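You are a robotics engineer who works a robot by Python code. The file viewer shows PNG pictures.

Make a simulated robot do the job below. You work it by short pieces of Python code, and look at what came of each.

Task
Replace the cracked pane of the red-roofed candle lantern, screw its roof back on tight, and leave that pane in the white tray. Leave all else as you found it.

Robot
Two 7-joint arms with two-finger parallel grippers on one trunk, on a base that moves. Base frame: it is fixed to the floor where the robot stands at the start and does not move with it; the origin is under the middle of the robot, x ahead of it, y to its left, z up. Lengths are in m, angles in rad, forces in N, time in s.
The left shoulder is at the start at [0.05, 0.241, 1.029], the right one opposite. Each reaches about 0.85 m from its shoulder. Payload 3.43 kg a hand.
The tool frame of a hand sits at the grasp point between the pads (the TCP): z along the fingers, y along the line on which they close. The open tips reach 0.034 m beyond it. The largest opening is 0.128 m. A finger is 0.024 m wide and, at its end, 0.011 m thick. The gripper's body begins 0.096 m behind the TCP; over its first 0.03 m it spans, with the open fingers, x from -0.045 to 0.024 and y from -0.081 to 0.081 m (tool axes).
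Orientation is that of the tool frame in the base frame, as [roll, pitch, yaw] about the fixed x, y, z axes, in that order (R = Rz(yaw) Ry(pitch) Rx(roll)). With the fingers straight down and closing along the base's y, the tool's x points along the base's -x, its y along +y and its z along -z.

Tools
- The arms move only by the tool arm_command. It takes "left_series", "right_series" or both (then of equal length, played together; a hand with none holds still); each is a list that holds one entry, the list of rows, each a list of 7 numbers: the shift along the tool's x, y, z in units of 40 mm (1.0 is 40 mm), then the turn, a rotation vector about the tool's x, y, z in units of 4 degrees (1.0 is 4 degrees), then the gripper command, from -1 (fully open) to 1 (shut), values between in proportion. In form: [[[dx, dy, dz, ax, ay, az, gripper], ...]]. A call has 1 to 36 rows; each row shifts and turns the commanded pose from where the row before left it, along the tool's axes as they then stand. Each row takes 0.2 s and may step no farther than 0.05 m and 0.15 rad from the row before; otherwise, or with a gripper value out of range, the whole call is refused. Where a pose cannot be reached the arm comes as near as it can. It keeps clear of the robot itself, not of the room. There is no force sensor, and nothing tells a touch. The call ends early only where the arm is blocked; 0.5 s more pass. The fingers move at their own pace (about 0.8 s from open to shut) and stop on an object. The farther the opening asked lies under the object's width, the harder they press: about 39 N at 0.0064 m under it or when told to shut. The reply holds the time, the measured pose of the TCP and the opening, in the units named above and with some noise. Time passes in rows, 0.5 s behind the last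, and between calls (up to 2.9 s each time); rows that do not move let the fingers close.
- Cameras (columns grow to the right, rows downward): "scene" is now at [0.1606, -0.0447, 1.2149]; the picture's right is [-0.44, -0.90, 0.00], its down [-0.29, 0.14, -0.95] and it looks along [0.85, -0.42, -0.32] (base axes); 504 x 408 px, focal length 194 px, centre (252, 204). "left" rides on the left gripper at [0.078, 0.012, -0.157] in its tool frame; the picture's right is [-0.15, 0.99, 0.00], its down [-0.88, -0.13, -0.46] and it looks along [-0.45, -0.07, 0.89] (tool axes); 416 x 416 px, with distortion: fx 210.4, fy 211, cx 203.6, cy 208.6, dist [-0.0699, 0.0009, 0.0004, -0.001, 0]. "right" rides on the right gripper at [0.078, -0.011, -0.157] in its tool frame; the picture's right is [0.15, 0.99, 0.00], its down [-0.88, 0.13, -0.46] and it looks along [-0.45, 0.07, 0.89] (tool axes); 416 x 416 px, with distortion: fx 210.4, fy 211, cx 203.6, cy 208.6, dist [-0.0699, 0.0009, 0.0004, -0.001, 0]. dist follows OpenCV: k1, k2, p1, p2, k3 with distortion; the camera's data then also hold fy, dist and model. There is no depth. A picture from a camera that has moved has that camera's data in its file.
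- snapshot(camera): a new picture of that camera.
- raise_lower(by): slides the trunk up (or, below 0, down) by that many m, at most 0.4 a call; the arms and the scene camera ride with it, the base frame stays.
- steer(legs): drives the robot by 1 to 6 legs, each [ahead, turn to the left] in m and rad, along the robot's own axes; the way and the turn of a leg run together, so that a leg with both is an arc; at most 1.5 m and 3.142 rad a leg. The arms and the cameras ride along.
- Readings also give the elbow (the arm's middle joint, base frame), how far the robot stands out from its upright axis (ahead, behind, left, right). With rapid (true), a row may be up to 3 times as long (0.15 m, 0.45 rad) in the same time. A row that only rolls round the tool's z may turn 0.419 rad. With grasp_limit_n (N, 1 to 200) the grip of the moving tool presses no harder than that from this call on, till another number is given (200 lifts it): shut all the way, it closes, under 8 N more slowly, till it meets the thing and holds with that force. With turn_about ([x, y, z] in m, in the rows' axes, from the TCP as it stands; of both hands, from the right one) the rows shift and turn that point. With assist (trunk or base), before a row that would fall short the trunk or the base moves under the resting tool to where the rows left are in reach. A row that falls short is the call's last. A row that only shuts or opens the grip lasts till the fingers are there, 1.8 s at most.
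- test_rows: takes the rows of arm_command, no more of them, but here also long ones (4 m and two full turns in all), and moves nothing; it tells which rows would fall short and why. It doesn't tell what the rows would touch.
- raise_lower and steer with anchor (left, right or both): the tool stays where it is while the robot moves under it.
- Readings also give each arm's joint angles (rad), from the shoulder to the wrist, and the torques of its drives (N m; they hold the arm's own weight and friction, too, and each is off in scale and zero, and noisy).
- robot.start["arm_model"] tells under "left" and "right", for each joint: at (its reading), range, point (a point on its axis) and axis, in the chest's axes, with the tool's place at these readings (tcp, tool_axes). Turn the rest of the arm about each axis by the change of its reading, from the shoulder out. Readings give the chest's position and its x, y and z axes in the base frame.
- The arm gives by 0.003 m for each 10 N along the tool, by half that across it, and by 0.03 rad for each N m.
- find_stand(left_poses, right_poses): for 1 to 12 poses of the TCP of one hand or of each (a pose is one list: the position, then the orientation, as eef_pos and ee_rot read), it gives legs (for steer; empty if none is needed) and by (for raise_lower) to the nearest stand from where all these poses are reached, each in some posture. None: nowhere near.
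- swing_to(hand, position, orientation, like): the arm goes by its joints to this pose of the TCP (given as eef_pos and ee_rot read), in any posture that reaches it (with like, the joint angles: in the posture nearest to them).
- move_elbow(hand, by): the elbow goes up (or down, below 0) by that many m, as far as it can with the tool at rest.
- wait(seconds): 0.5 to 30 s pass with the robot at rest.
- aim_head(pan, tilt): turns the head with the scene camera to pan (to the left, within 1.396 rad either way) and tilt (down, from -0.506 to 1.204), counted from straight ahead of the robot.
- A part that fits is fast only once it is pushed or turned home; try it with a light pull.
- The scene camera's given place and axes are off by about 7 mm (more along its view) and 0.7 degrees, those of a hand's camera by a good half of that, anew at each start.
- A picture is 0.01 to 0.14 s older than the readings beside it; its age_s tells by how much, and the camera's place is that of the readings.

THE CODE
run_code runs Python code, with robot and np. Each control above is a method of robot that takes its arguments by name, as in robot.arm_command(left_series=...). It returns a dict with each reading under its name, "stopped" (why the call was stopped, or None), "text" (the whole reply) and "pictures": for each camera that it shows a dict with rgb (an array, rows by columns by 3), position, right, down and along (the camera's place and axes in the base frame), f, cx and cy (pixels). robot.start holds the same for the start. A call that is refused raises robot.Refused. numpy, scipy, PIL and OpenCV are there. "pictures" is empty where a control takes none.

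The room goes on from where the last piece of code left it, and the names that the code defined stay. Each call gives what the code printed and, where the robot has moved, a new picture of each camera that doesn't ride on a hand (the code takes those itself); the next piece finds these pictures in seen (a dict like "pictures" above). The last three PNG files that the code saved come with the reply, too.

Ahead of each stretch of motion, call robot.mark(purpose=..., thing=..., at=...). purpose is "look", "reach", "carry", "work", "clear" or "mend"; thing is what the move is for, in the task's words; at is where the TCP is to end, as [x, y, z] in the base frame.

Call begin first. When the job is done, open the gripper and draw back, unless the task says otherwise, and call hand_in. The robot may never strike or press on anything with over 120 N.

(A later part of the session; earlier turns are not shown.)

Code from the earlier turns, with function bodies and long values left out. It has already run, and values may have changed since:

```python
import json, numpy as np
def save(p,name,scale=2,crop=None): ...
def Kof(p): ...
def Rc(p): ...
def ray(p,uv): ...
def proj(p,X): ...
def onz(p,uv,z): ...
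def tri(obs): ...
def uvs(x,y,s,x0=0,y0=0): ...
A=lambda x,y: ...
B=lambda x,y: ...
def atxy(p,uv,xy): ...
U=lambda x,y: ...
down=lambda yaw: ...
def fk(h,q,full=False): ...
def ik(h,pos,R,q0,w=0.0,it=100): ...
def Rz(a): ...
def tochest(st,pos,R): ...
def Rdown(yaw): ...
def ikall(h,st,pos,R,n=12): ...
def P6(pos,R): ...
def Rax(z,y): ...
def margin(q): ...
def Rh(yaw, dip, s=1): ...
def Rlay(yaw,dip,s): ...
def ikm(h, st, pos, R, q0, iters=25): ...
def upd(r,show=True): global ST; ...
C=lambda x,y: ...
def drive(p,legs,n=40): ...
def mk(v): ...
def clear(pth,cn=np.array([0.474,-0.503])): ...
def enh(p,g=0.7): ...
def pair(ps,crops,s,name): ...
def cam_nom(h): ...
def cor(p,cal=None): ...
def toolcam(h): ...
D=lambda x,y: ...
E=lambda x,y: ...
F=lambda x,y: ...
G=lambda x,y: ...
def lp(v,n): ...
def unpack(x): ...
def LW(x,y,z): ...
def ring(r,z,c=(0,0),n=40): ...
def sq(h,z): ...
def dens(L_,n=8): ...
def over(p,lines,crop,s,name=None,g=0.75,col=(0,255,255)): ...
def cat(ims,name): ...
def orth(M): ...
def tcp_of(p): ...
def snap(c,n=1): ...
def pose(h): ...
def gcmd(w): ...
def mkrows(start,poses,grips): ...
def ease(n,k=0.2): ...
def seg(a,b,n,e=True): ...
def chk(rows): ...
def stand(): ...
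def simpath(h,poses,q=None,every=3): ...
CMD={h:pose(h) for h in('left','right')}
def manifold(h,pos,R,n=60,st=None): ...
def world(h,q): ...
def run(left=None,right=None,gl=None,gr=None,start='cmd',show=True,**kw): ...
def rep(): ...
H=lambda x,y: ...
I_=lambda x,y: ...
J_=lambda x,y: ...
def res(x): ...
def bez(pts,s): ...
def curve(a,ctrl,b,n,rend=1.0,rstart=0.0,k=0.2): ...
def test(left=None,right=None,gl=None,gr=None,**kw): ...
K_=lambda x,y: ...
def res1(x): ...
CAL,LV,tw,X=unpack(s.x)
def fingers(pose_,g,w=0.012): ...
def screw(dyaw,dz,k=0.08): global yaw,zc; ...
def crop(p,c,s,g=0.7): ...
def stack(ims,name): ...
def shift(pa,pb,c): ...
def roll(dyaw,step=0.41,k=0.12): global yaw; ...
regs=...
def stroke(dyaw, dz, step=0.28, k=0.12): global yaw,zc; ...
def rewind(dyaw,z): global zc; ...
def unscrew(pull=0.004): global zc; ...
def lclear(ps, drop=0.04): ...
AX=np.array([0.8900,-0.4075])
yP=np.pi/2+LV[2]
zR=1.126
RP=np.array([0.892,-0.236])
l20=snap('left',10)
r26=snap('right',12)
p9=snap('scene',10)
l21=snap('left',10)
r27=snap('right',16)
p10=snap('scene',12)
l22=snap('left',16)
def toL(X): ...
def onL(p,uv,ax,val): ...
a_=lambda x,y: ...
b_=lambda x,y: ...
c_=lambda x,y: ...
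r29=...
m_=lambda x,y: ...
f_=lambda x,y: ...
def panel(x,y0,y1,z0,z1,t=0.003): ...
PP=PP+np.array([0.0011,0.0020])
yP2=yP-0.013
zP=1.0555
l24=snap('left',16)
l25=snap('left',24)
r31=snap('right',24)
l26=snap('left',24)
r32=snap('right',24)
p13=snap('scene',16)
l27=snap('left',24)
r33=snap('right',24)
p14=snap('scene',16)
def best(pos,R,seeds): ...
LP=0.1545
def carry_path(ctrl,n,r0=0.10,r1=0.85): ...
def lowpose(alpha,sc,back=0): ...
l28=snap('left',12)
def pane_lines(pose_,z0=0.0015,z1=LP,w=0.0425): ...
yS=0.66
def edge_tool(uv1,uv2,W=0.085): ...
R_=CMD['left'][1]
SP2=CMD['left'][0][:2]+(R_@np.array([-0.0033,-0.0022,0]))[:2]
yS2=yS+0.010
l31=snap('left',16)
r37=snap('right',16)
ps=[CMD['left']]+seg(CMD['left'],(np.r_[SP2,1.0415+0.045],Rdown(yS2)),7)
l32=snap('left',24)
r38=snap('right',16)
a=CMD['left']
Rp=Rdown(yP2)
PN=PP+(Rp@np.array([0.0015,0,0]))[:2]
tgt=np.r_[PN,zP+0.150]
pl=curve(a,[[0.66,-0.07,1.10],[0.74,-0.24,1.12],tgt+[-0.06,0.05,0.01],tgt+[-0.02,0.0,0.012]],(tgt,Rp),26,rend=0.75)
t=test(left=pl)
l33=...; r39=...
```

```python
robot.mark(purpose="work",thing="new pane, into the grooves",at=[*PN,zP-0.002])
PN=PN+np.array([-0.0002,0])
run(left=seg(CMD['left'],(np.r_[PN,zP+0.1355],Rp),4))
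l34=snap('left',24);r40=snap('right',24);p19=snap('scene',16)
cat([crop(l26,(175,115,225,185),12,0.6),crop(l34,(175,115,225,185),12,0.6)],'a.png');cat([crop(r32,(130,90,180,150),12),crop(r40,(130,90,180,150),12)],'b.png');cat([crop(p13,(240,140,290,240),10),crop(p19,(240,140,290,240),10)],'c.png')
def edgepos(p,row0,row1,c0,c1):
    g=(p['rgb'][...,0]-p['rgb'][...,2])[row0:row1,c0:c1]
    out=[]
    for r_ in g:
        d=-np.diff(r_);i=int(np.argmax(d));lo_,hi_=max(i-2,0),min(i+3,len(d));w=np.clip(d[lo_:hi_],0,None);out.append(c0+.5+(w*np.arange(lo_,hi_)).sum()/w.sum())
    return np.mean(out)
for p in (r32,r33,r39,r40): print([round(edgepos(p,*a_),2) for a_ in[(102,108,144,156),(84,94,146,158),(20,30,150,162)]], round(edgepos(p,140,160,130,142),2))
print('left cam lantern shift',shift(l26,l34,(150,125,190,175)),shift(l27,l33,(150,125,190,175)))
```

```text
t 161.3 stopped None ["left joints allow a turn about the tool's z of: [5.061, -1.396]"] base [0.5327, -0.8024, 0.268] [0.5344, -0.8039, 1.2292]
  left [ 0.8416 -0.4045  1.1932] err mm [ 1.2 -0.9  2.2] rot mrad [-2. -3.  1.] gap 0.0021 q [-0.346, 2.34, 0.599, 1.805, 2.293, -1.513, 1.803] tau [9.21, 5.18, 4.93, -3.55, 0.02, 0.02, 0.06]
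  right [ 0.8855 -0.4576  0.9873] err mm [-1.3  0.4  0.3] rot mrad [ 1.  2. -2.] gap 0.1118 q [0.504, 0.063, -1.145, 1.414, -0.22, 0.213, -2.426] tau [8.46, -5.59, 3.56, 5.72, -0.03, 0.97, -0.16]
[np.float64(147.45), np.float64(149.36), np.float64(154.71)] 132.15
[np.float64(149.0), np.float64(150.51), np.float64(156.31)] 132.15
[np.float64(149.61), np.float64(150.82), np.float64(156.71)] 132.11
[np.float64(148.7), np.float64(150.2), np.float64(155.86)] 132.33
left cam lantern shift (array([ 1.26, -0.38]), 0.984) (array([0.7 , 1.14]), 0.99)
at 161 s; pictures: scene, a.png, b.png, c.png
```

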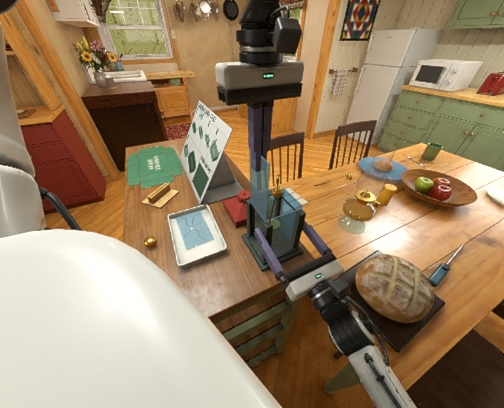

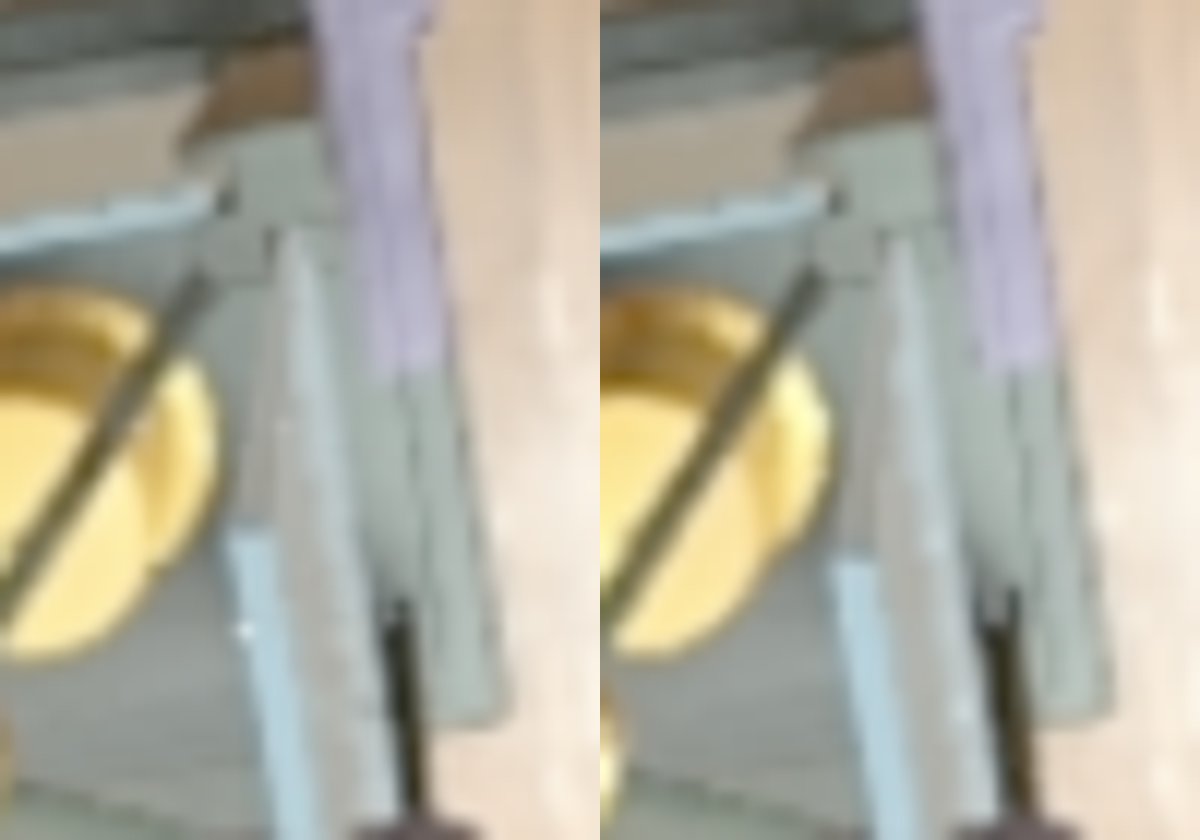

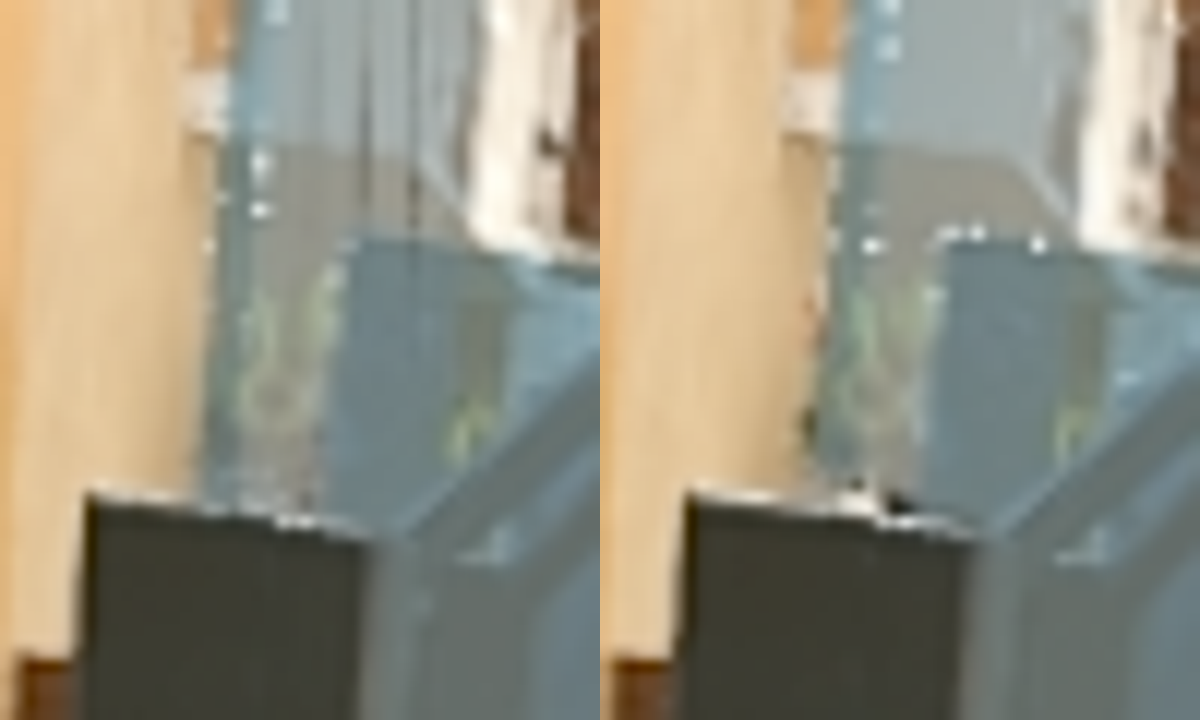

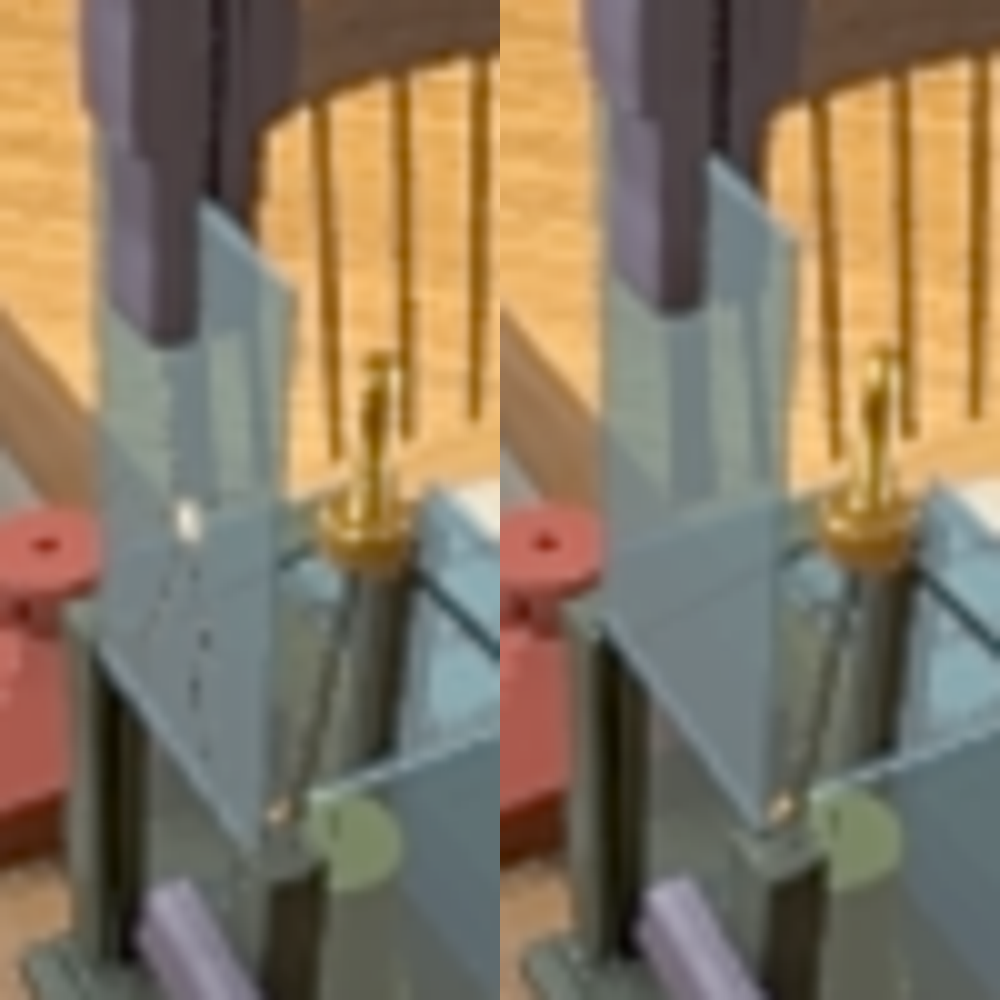

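```python
run(left=seg(CMD['left'],(np.r_[PN,zP+0.1225],Rp),6,False))
l35=snap('left',24);r41=snap('right',24);p20=snap('scene',16)
cat([crop(l26,(175,115,225,185),12,0.6),crop(l35,(175,115,225,185),12,0.6)],'a.png');cat([crop(r32,(130,0,200,150),6),crop(r41,(130,0,200,150),6)],'b.png');cat([crop(p13,(240,140,290,240),10),crop(p20,(240,140,290,240),10)],'c.png')
print([round(edgepos(r41,*a_),2) for a_ in[(102,108,144,156),(84,94,146,158),(20,30,150,162)]], round(edgepos(r41,140,160,130,142),2))
print(shift(l34,l35,(190,150,212,200)))
```

```text
t 162.8 stopped None ["left joints allow a turn about the tool's z of: [5.061, -1.396]"] base [0.5327, -0.8024, 0.268] [0.5344, -0.8039, 1.2292]
  left [ 0.8405 -0.4035  1.1806] err mm [0.1 0.1 2.6] rot mrad [-2. -2.  1.] gap 0.0021 q [-0.356, 2.33, 0.585, 1.833, 2.276, -1.482, 1.812] tau [9.58, 5.45, 4.84, -4.02, 0.08, 0.08, 0.03]
  right [ 0.8854 -0.4577  0.9873] err mm [-1.3  0.2  0.3] rot mrad [ 0.  2. -3.] gap 0.1118 q [0.504, 0.063, -1.145, 1.415, -0.22, 0.211, -2.426] tau [8.87, -5.75, 3.6, 5.48, 0.03, 0.73, -0.15]
[np.float64(148.69), np.float64(150.21), np.float64(155.91)] 132.31
(array([-0.  ,  0.37]), 0.992)
at 163 s; pictures: scene, a.png, b.png, c.png
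```

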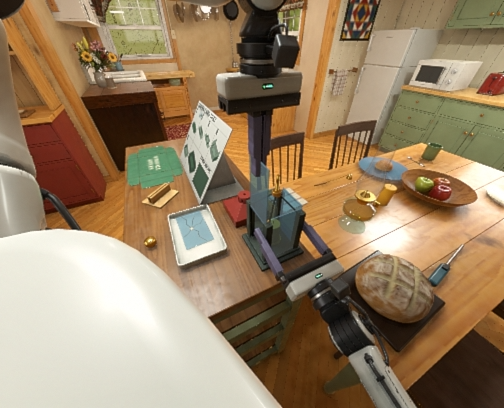

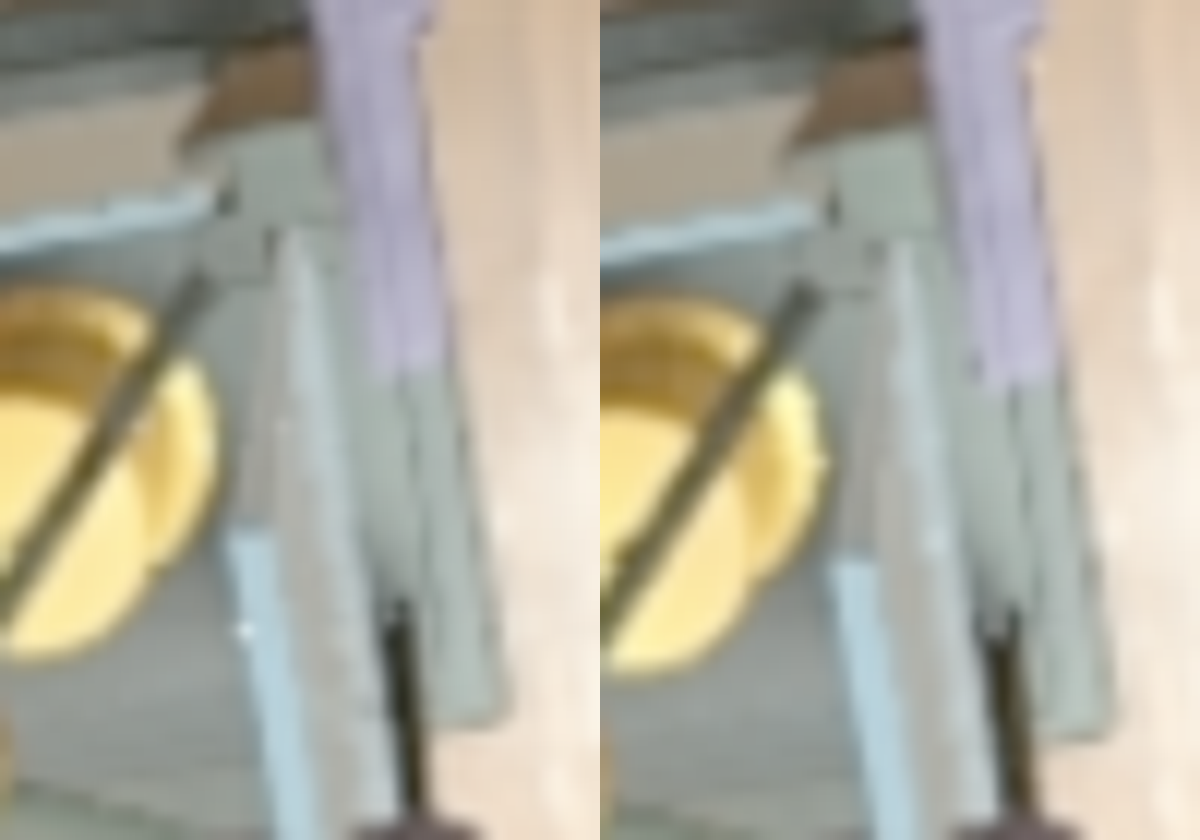

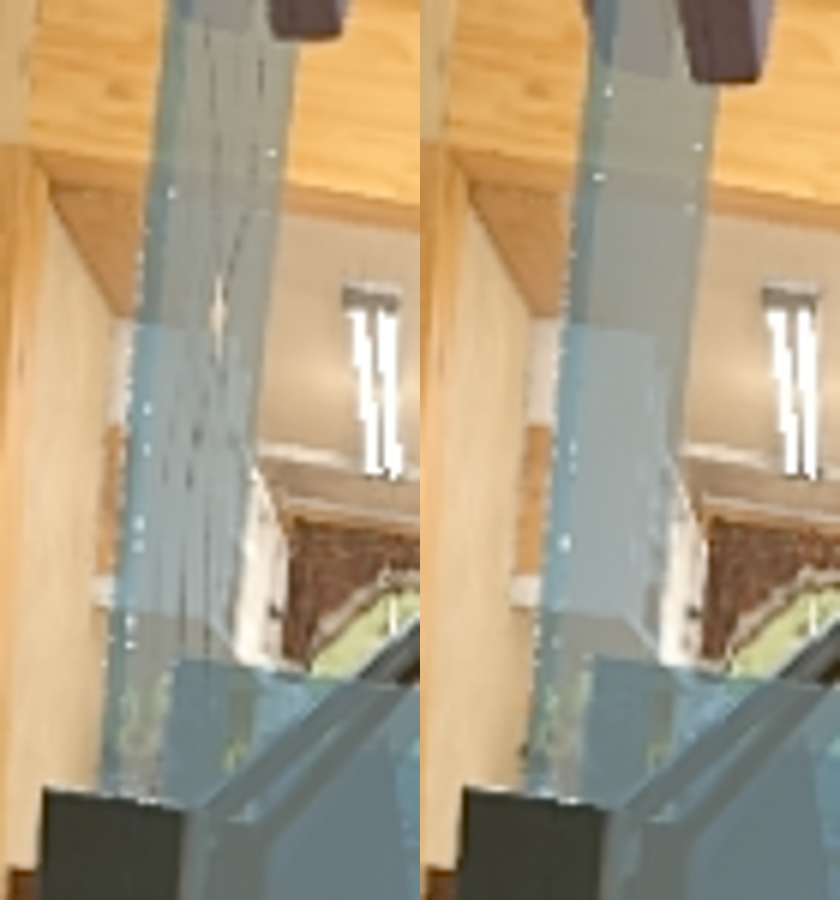

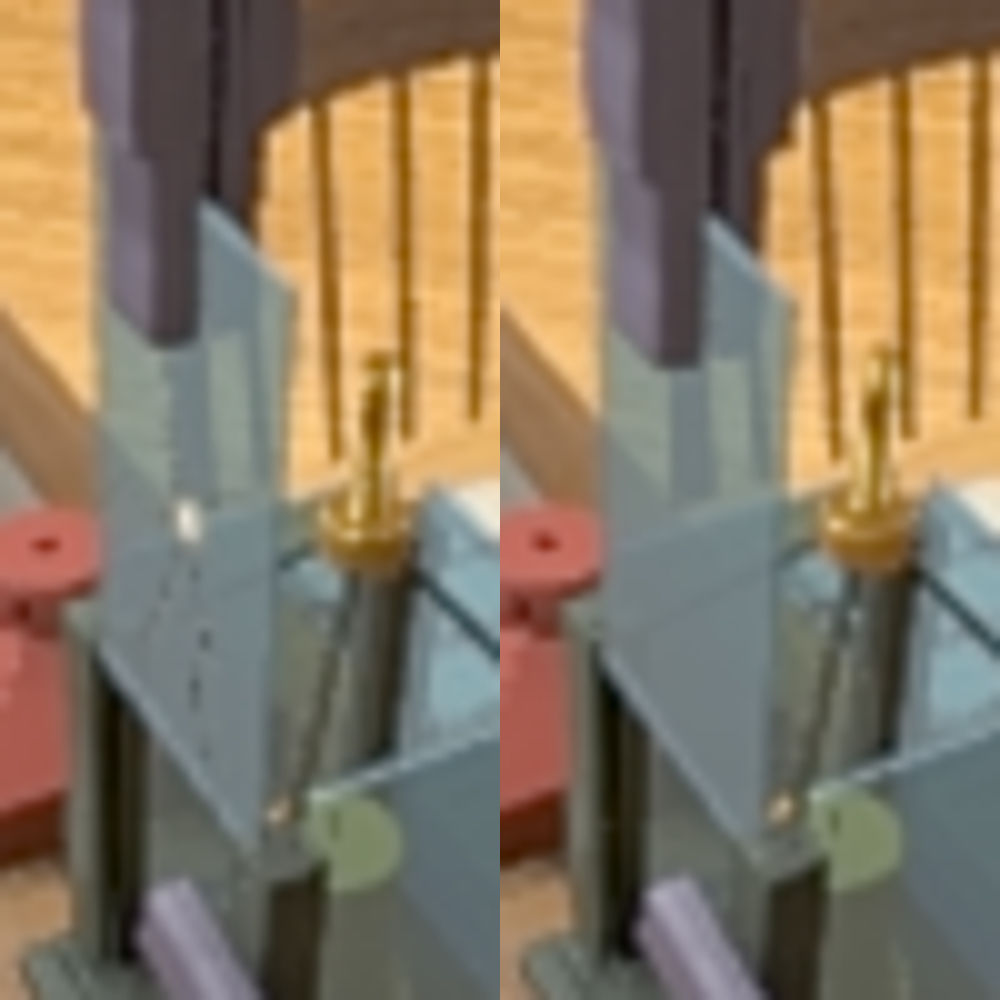

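```python
pl=seg(CMD['left'],(np.r_[PN,zP+0.002],Rp),16)
pl+=seg(pl[-1],(np.r_[PN,zP-0.0045],Rp),4,False)
t=test(left=pl)
if 'every row' in t['text']:
    run(left=pl)
    l36=snap('left',16);r42=snap('right',24);p21=snap('scene',16)
    cat([crop(l25,(165,120,245,240),7,0.6),crop(l36,(165,120,245,240),7,0.6)],'a.png');cat([crop(r31,(130,90,180,150),12),crop(r42,(130,90,180,150),12)],'b.png');crop(p21,(230,150,325,280),8).save('c.png')
    print(shift(r31,r42,regs['candle']),shift(r31,r42,(200,78,235,105)))
```

```text
left (20, np.float64(0.0088), np.float64(0.0))
every row is in reach
t 167.3 stopped None ["left joints allow a turn about the tool's z of: [5.061, -1.222]"] base [0.5327, -0.8024, 0.268] [0.5343, -0.8042, 1.2293]
  left [ 0.8389 -0.4038  1.0554] err mm [-1.4 -0.2  4.4] rot mrad [-1. -6.  1.] gap 0.0021 q [-0.532, 2.286, 0.463, 2.009, 2.072, -1.166, 1.909] tau [8.18, 6.02, 3.91, -2.67, -0.02, 0.1, 0.06]
  right [ 0.8855 -0.4577  0.9873] err mm [-1.3  0.2  0.3] rot mrad [ 0.  2. -2.] gap 0.1118 q [0.506, 0.063, -1.145, 1.414, -0.22, 0.211, -2.426] tau [9.95, -5.53, 2.98, 5.62, 0.1, 1.38, -0.01]
(array([0.02, 0.01]), 0.999) (array([ 0.03, -0.04]), 0.996)
at 167 s; pictures: scene, a.png, b.png, c.png
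```

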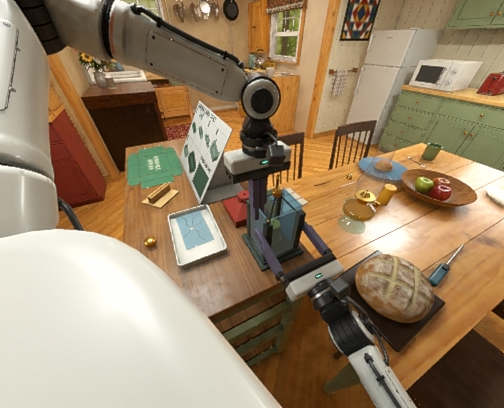

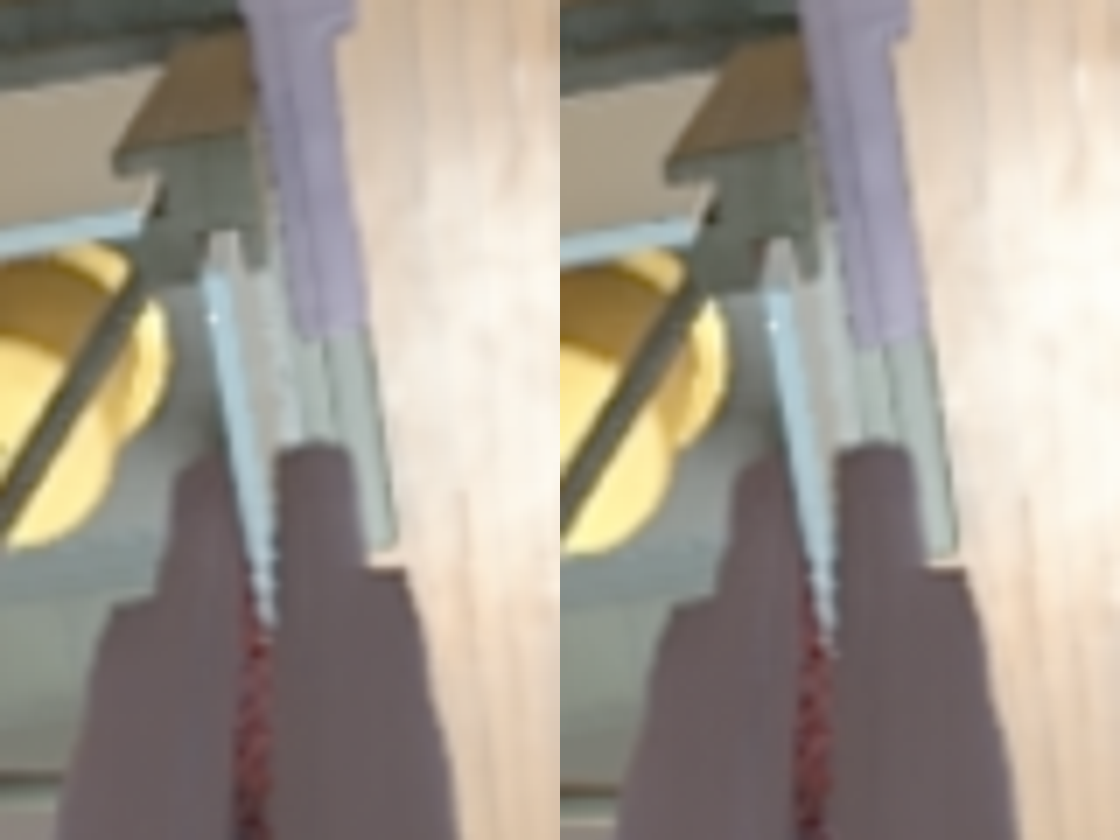

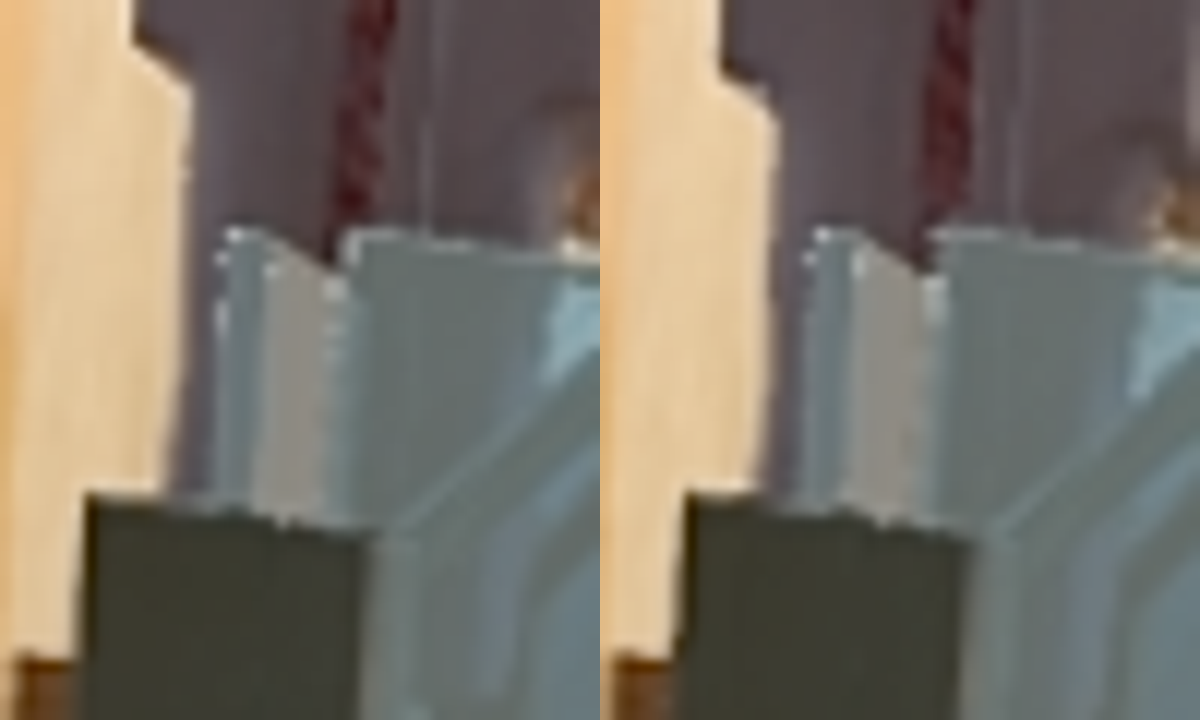

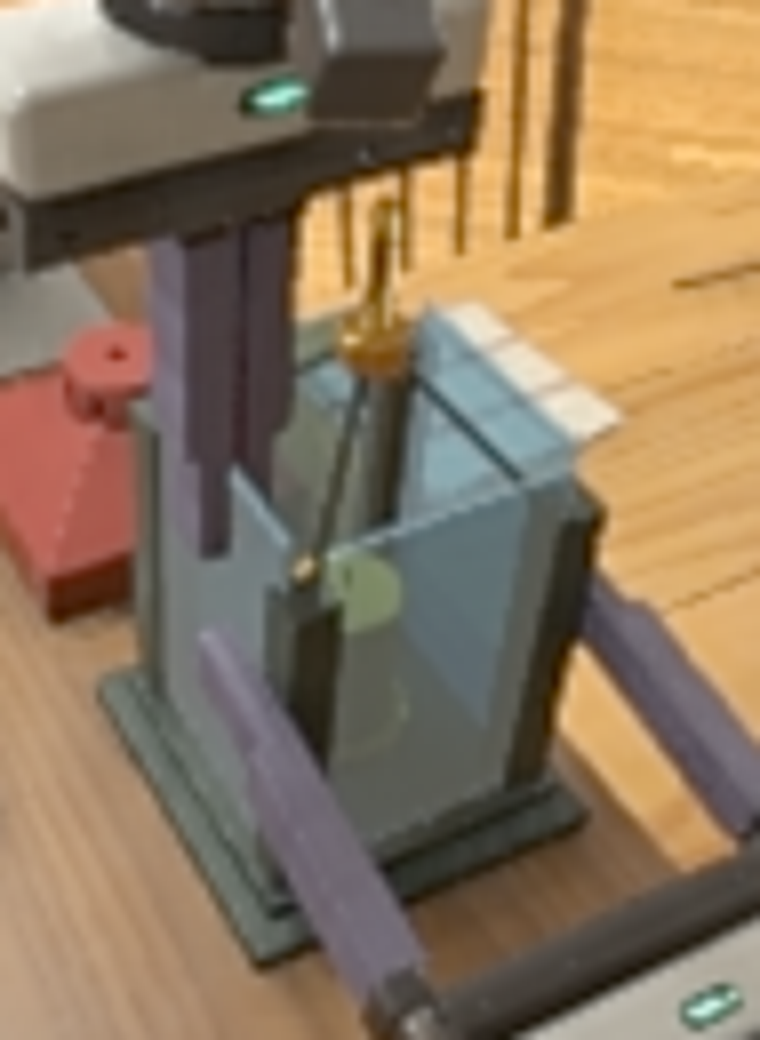

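```python
a=CMD['left']
robot.mark(purpose="clear",thing="new pane, seated",at=[*PN,1.11])
up=[(a[0]+[0,0,0.002],a[1])]*2+seg((a[0]+[0,0,0.002],a[1]),(np.r_[PN,1.10],Rp),5,False)
run(left=up,gl=[1.0]+[gcmd(0.016)]*(len(up)-1))
r43=snap('right',16);l37=snap('left',12)
a=CMD['left']
pl=curve(a,[np.r_[PN,1.15],[0.84,-0.29,1.15],np.r_[RP,1.12],np.r_[RP,1.07]],(np.r_[RP,0.9765],Rdown(yP)),21)
for p,R in pl: print(toL(p-[0,0,0.034]).round(3),end=' ')
t=test(left=pl)
cat([crop(r29,(130,90,180,150),9),crop(r43,(130,90,180,150),9)],'b.png')
if 'every row' in t['text']:
    robot.mark(purpose="reach",thing="red roof, by its chimney",at=[*RP,0.9765])
    run(left=pl,gl=[gcmd(0.016)]*7+[gcmd(0.066)]*(len(pl)-7))
    l38=snap('left',16)
    cat([crop(l22,(130,110,280,250),4),crop(l38,(130,110,280,250),4)],'a.png')
    print(shift(l22,l38,(188,168,222,218)),shift(l22,l38,(135,112,262,165)))
```

```text
t 169.5 stopped None ["left joints allow a turn about the tool's z of: [5.061, -1.222]"] base [0.5327, -0.8024, 0.268] [0.5344, -0.804, 1.2292]
  left [ 0.8404 -0.4034  1.1028] err mm [0.1 0.2 2.8] rot mrad [-3. -2.  1.] gap 0.0159 q [-0.447, 2.297, 0.503, 1.96, 2.159, -1.285, 1.869] tau [9.44, 6.11, 5.58, -3.27, 0.16, 0.03, -0.02]
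  right [ 0.8855 -0.4578  0.9873] err mm [-1.3  0.2  0.3] rot mrad [ 1.  2. -2.] gap 0.1118 q [0.504, 0.063, -1.143, 1.414, -0.22, 0.213, -2.426] tau [9.57, -5.42, 2.88, 5.99, 0.13, 0.47, 0.01]
[-0.05   0.002  1.071] [-0.05   0.004  1.079] [-0.05   0.013  1.088] [-0.049  0.028  1.096] [-0.048  0.044  1.1  ] [-0.046  0.061  1.101] [-0.043  0.078  1.1  ] [-0.04   0.094  1.097] [-0.036  0.11   1.093] [-0.031  0.125  1.086] [-0.026  0.138  1.076] [-0.022  0.149  1.065] [-0.018  0.158  1.051] [-0.014  0.164  1.035] [-0.012  0.168  1.019] [-0.011  0.17   1.002] [-0.01   0.171  0.985] [-0.01   0.172  0.968] [-0.009  0.172  0.956] [-0.009  0.172  0.947] [-0.009  0.172  0.942] left (21, np.float64(0.017), np.float64(0.001))
every row is in reach
t 174.1 stopped None ["left joints allow a turn about the tool's z of: [4.363, -1.92]"] base [0.5327, -0.8024, 0.268] [0.5344, -0.804, 1.2292]
  left [ 0.8927 -0.236   0.9781] err mm [ 0.7 -0.   1.6] rot mrad [-6.  4.  6.] gap 0.066 q [-0.925, 2.246, 0.466, 1.398, 2.105, -1.129, 1.393] tau [12.7, 6.21, 4.99, -3.06, 0.04, 0.1, 0.03]
  right [ 0.8855 -0.4579  0.9873] err mm [-1.3  0.1  0.3] rot mrad [-1.  2. -2.] gap 0.1118 q [0.506, 0.065, -1.145, 1.415, -0.22, 0.211, -2.424] tau [9.99, -5.38, 3.02, 5.57, 0.15, 0.85, 0.03]
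(array([-0.33,  0.53]), 0.963) (array([-0.59,  0.76]), 0.994)
at 174 s; pictures: scene, b.png, a.png
```

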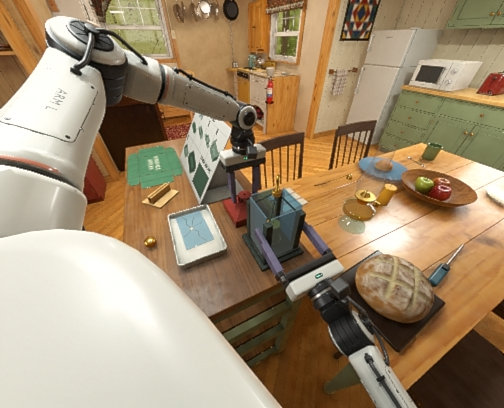

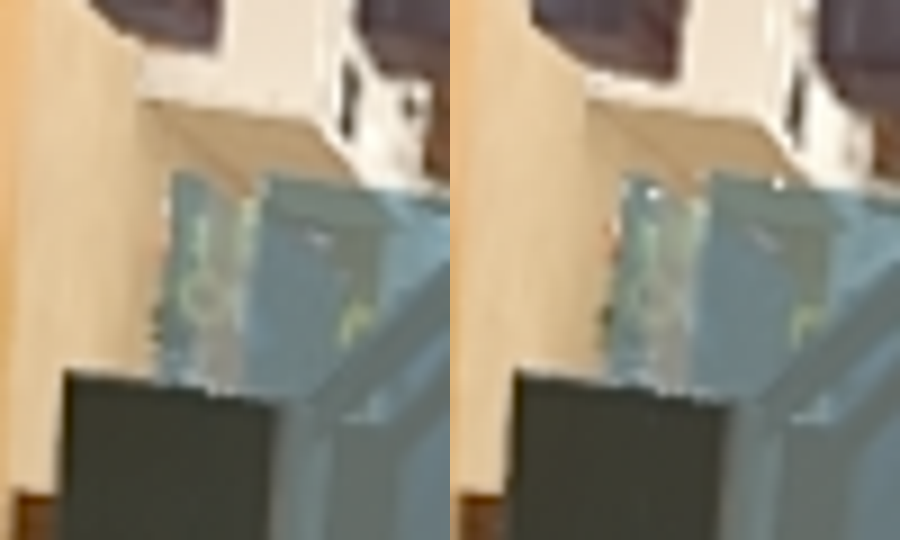

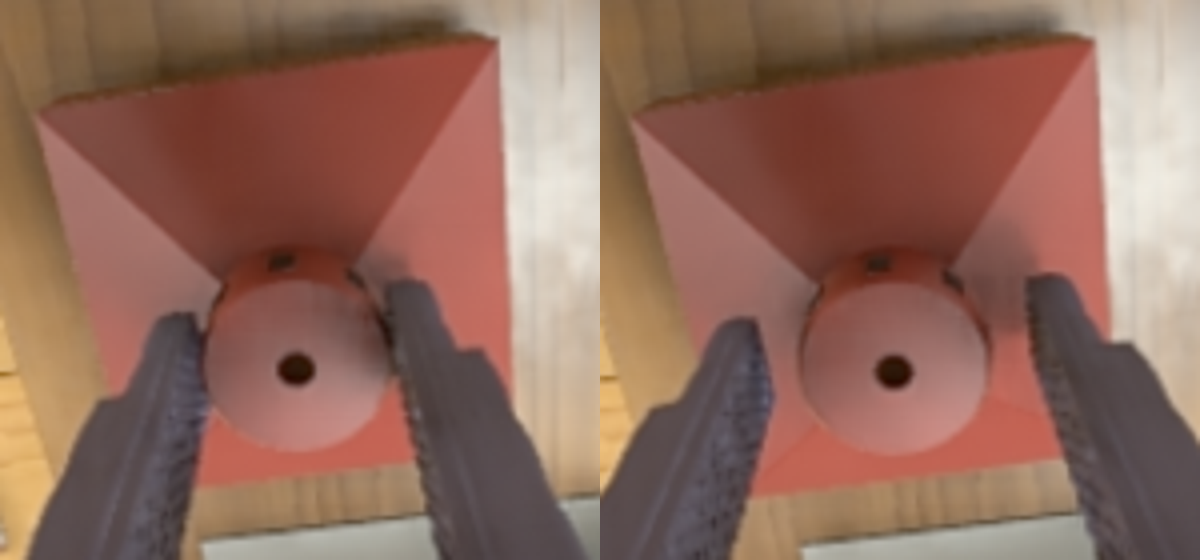

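```python
a=CMD['left']
pl=[a]+curve(a,[np.r_[RP,1.12],np.r_[RP,1.22],np.r_[RP,1.25],np.r_[AX+[0,0.09],1.25]],(np.r_[AX,1.243],Rdown(yP)),22)
t=test(left=pl+seg(pl[-1],(np.r_[AX,zR],Rdown(yP)),4))
if 'every row' in t['text']:
    robot.mark(purpose="carry",thing="red roof, back onto the lantern",at=[*AX,zR])
    run(left=pl,gl=1.0)
    l39=snap('left',16);r44=snap('right',16);p22=snap('scene',12)
    cat([crop(l21,(120,90,290,250),4),crop(l39,(120,90,290,250),4)],'a.png');stack([crop(r27,(145,0,330,70),6),crop(r44,(145,0,330,70),6)],'b.png');cat([crop(p10,(235,120,325,215),6),crop(p22,(235,120,325,215),6)],'c.png')
    print('roof in hand',shift(l21,l39,(188,168,222,218)),shift(l21,l39,(135,112,262,165)))
    print('right cam corners',shift(r27,r44,(155,15,200,48)),shift(r27,r44,(250,25,300,62)),'stud',shift(r27,r44,(205,55,235,100)))
    print('scene',shift(p10,p22,(240,146,324,186)),shift(p10,p22,(244,205,310,270)))
```

```text
left (27, np.float64(0.033), np.float64(0.0))
every row is in reach
t 179.5 stopped None ["left joints allow a turn about the tool's z of: [4.887, -1.222]"] base [0.5327, -0.8024, 0.268] [0.5345, -0.804, 1.2292]
  left [ 0.8908 -0.4071  1.246 ] err mm [0.8 0.4 3. ] rot mrad [-5.  3.  5.] gap 0.0465 q [-0.513, 2.463, 0.792, 1.487, 2.318, -1.674, 1.765] tau [11.49, 4.46, 5.25, -4.0, 0.13, 0.09, -0.01]
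  right [ 0.8856 -0.4578  0.9873] err mm [-1.2  0.2  0.3] rot mrad [ 1.  2. -1.] gap 0.1118 q [0.506, 0.063, -1.145, 1.414, -0.22, 0.213, -2.426] tau [8.58, -5.84, 3.44, 5.61, -0.01, 1.09, -0.17]
roof in hand (array([-0.01,  0.51]), 0.998) (array([-0.88,  0.27]), 0.986)
right cam corners (array([-0.08, -1.7 ]), 0.998) (array([-0.98, -1.68]), 0.997) stud (array([ 0.05, -0.09]), 0.998)
scene (array([-0.41, -1.34]), 0.986) (array([ 0.11, -0.09]), 0.991)
at 180 s; pictures: scene, a.png, b.png, c.png
```

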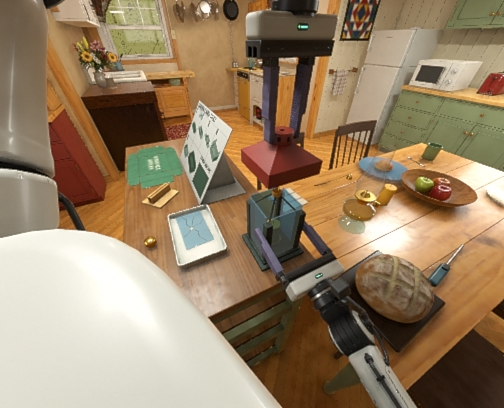

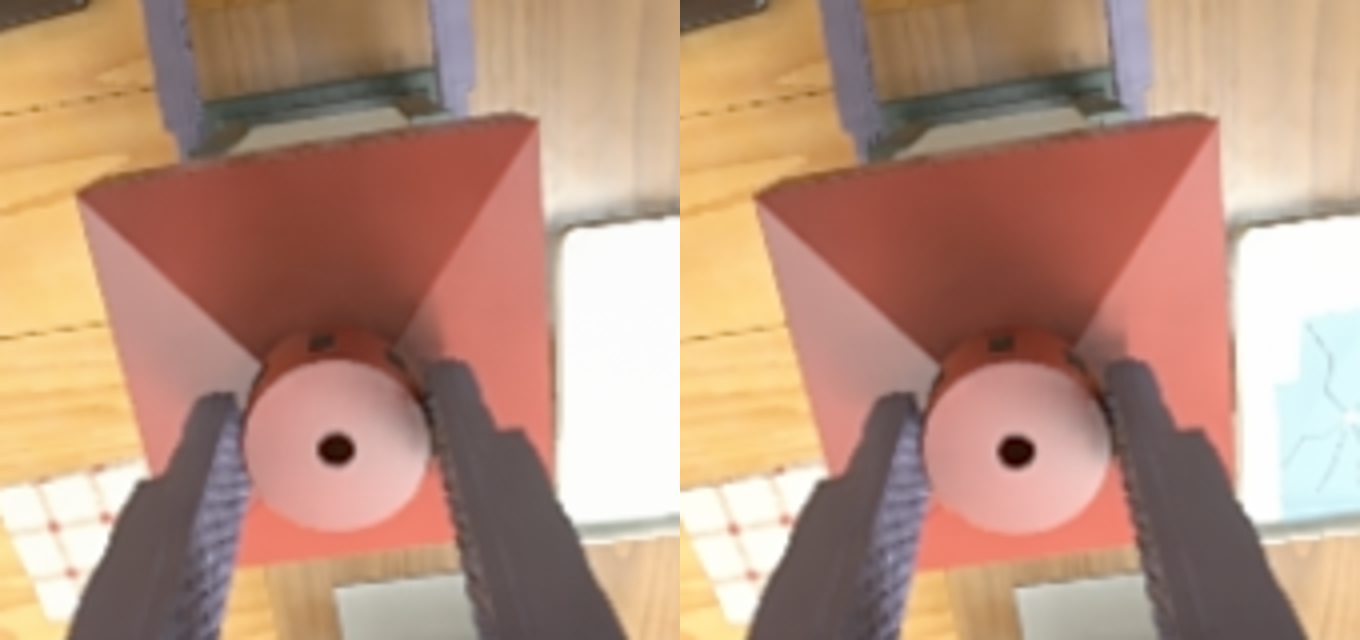

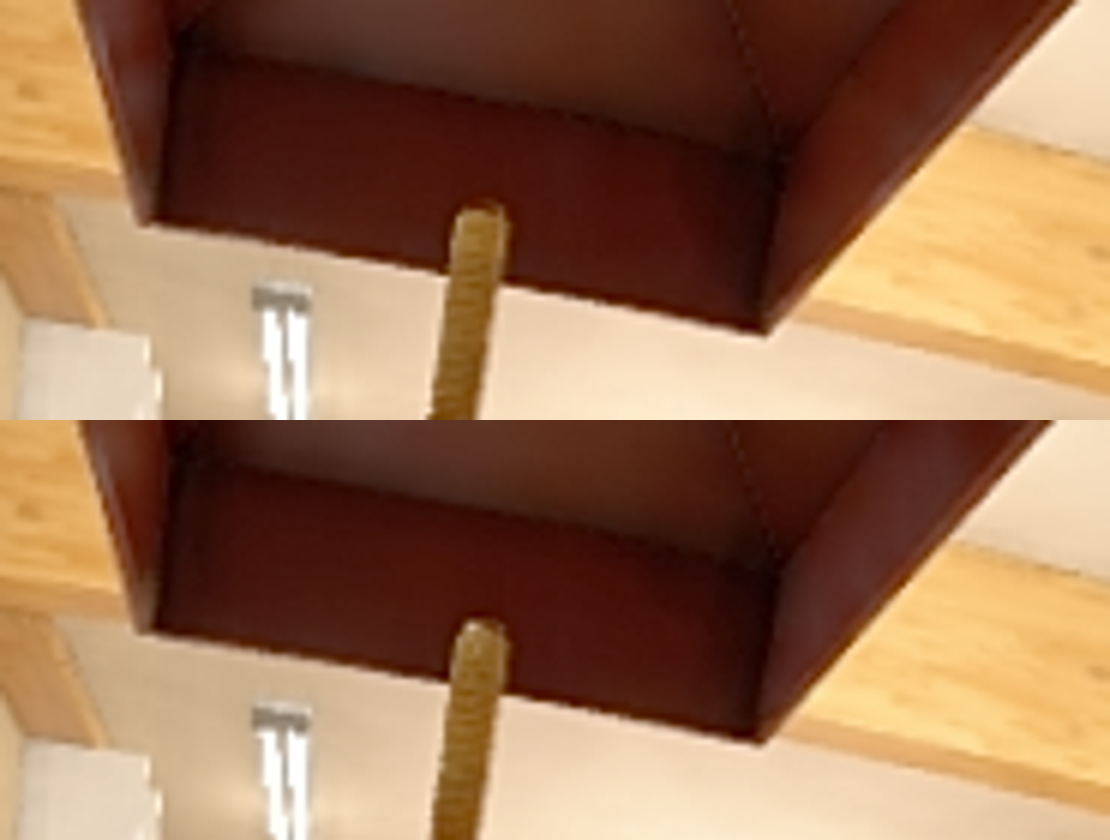

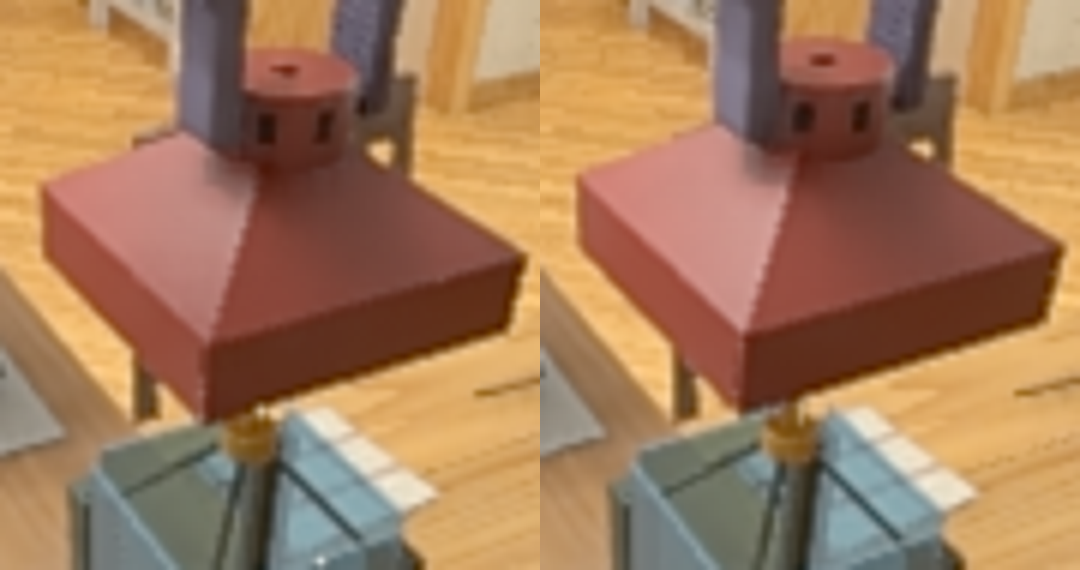

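```python
AR=AX+np.array([0.0005,-0.0009])
run(left=seg(CMD['left'],(np.r_[AR,zR+0.046],Rdown(yP)),9))
l40=snap('left',16);r45=snap('right',16);p23=snap('scene',12)
print('right cam near corners',shift(r26,r45,(125,10,160,30)),shift(r26,r45,(300,45,328,65)),'far',shift(r26,r45,(245,105,275,125)),'hub',shift(r26,r45,(190,92,235,115)))
print('scene',shift(p9,p23,(240,170,318,205)),shift(p9,p23,(244,235,300,270)))
print('left cam',shift(l20,l40,(188,168,222,218)),shift(l20,l40,(150,95,250,118)))
def roofpts(dx,dy,dz): return [LW(a_*LV[3]+dx,b_*LV[3]+dy,z+dz) for a_,b_,z in[(-1,-1,LV[4]),(1,-1,LV[4])]]
b=proj(cor(r45),roofpts(0,0,0.045))
for d in np.eye(3)*1e-3: print((proj(cor(r45),roofpts(d[0],d[1],0.045+d[2]))-b).round(2).ravel(),(proj(cor(p23),[LW(d[0],d[1],1.11+d[2])])-proj(cor(p23),[LW(0,0,1.11)])).round(2))
cat([crop(l20,(120,80,290,250),4),crop(l40,(120,80,290,250),4)],'a.png')
```

```text
t 181.7 stopped None ["left joints allow a turn about the tool's z of: [4.887, -1.222]"] base [0.5327, -0.8024, 0.268] [0.5345, -0.804, 1.2292]
  left [ 0.8904 -0.4079  1.1726] err mm [-0.1  0.5  0.6] rot mrad [-6.  4.  5.] gap 0.0465 q [-0.604, 2.375, 0.796, 1.662, 2.208, -1.527, 1.852] tau [12.08, 3.98, 5.59, -3.79, 0.08, 0.08, 0.01]
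  right [ 0.8855 -0.4578  0.9873] err mm [-1.3  0.2  0.3] rot mrad [-0.  2. -1.] gap 0.1118 q [0.506, 0.065, -1.145, 1.415, -0.22, 0.211, -2.424] tau [9.31, -5.25, 3.13, 5.61, 0.08, 0.91, -0.06]
right cam near corners (array([-0.42, -4.96]), 0.986) (array([ 0.56, -4.45]), 0.982) far (array([-0.04, -2.36]), 0.973) hub (array([ 1.14, -1.97]), 0.933)
scene (array([ 0.13, -0.47]), 0.986) (array([0.15, 0.1 ]), 0.988)
left cam (array([-0.08,  0.53]), 0.998) (array([-0.91,  0.76]), 0.983)
[1.6  0.19 1.39 0.36] [[ 0.37 -0.11]]
[ 0.45  0.86 -0.81  0.57] [[-0.23 -0.22]]
[ 0.16 -1.73  0.33 -1.6 ] [[ 0.03 -0.36]]
at 182 s; pictures: scene, a.png
```

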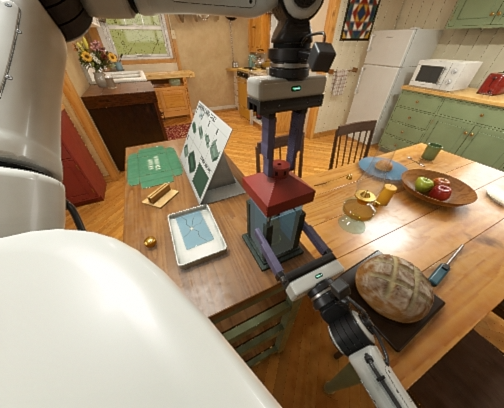

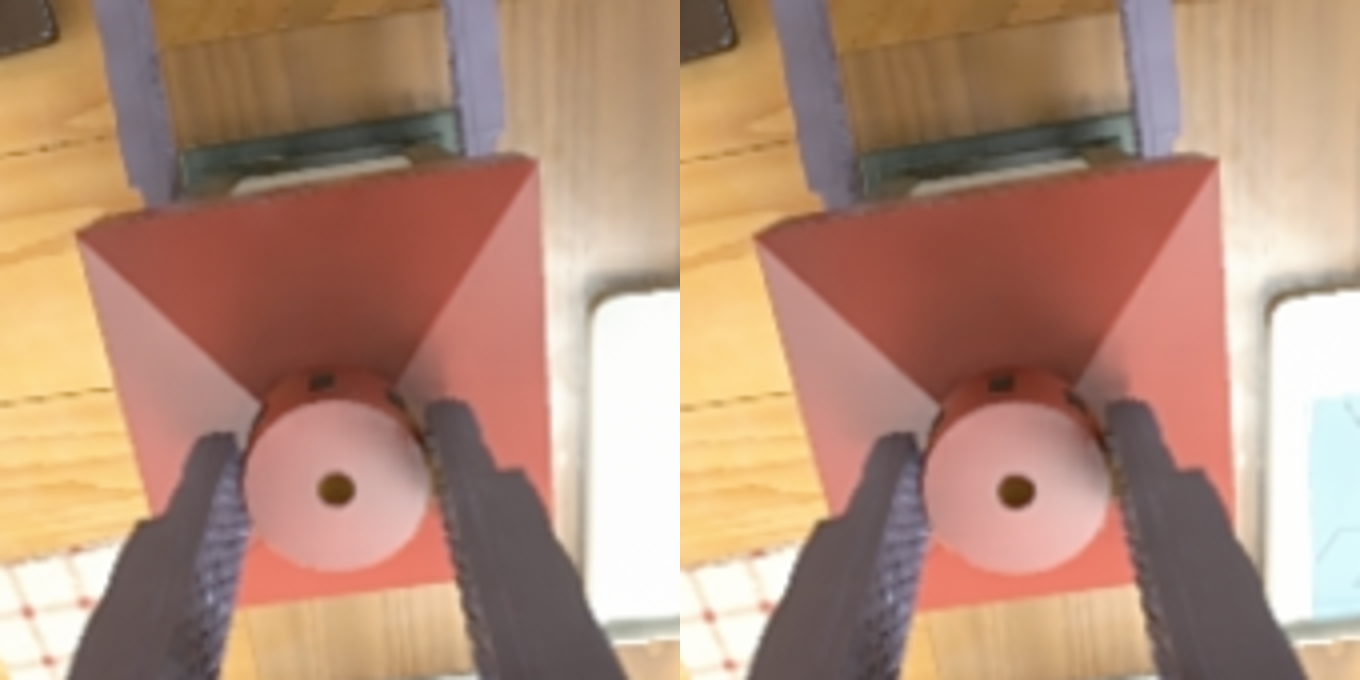

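```python
AR=AR+np.array([0.0003,0.0002])
run(left=seg(CMD['left'],(np.r_[AR,zR+0.022],Rdown(yP)),8))
l41=snap('left',12);r46=snap('right',12)
cat([crop(l41,(120,80,290,250),4),crop(r46,(110,0,330,170),4)],'a.png');print(shift(l40,l41,(188,168,222,195)),shift(r45,r46,regs['candle']))
```

```text
t 183.6 stopped None ["left joints allow a turn about the tool's z of: [4.887, -1.222]"] base [0.5327, -0.8024, 0.268] [0.5344, -0.804, 1.2292]
  left [ 0.892  -0.4075  1.1508] err mm [1.2 0.7 2.8] rot mrad [-6.  2.  5.] gap 0.0465 q [-0.642, 2.354, 0.794, 1.7, 2.169, -1.485, 1.871] tau [11.99, 4.25, 5.93, -3.3, 0.06, 0.11, -0.01]
  right [ 0.8854 -0.4578  0.9873] err mm [-1.3  0.2  0.3] rot mrad [ 0.  2. -2.] gap 0.1118 q [0.506, 0.063, -1.145, 1.415, -0.22, 0.211, -2.426] tau [9.55, -5.47, 2.85, 5.62, 0.06, 0.69, -0.05]
(array([0.07, 0.03]), 1.0) (array([-0.01, -0.  ]), 0.991)
at 184 s; pictures: scene, a.png
```

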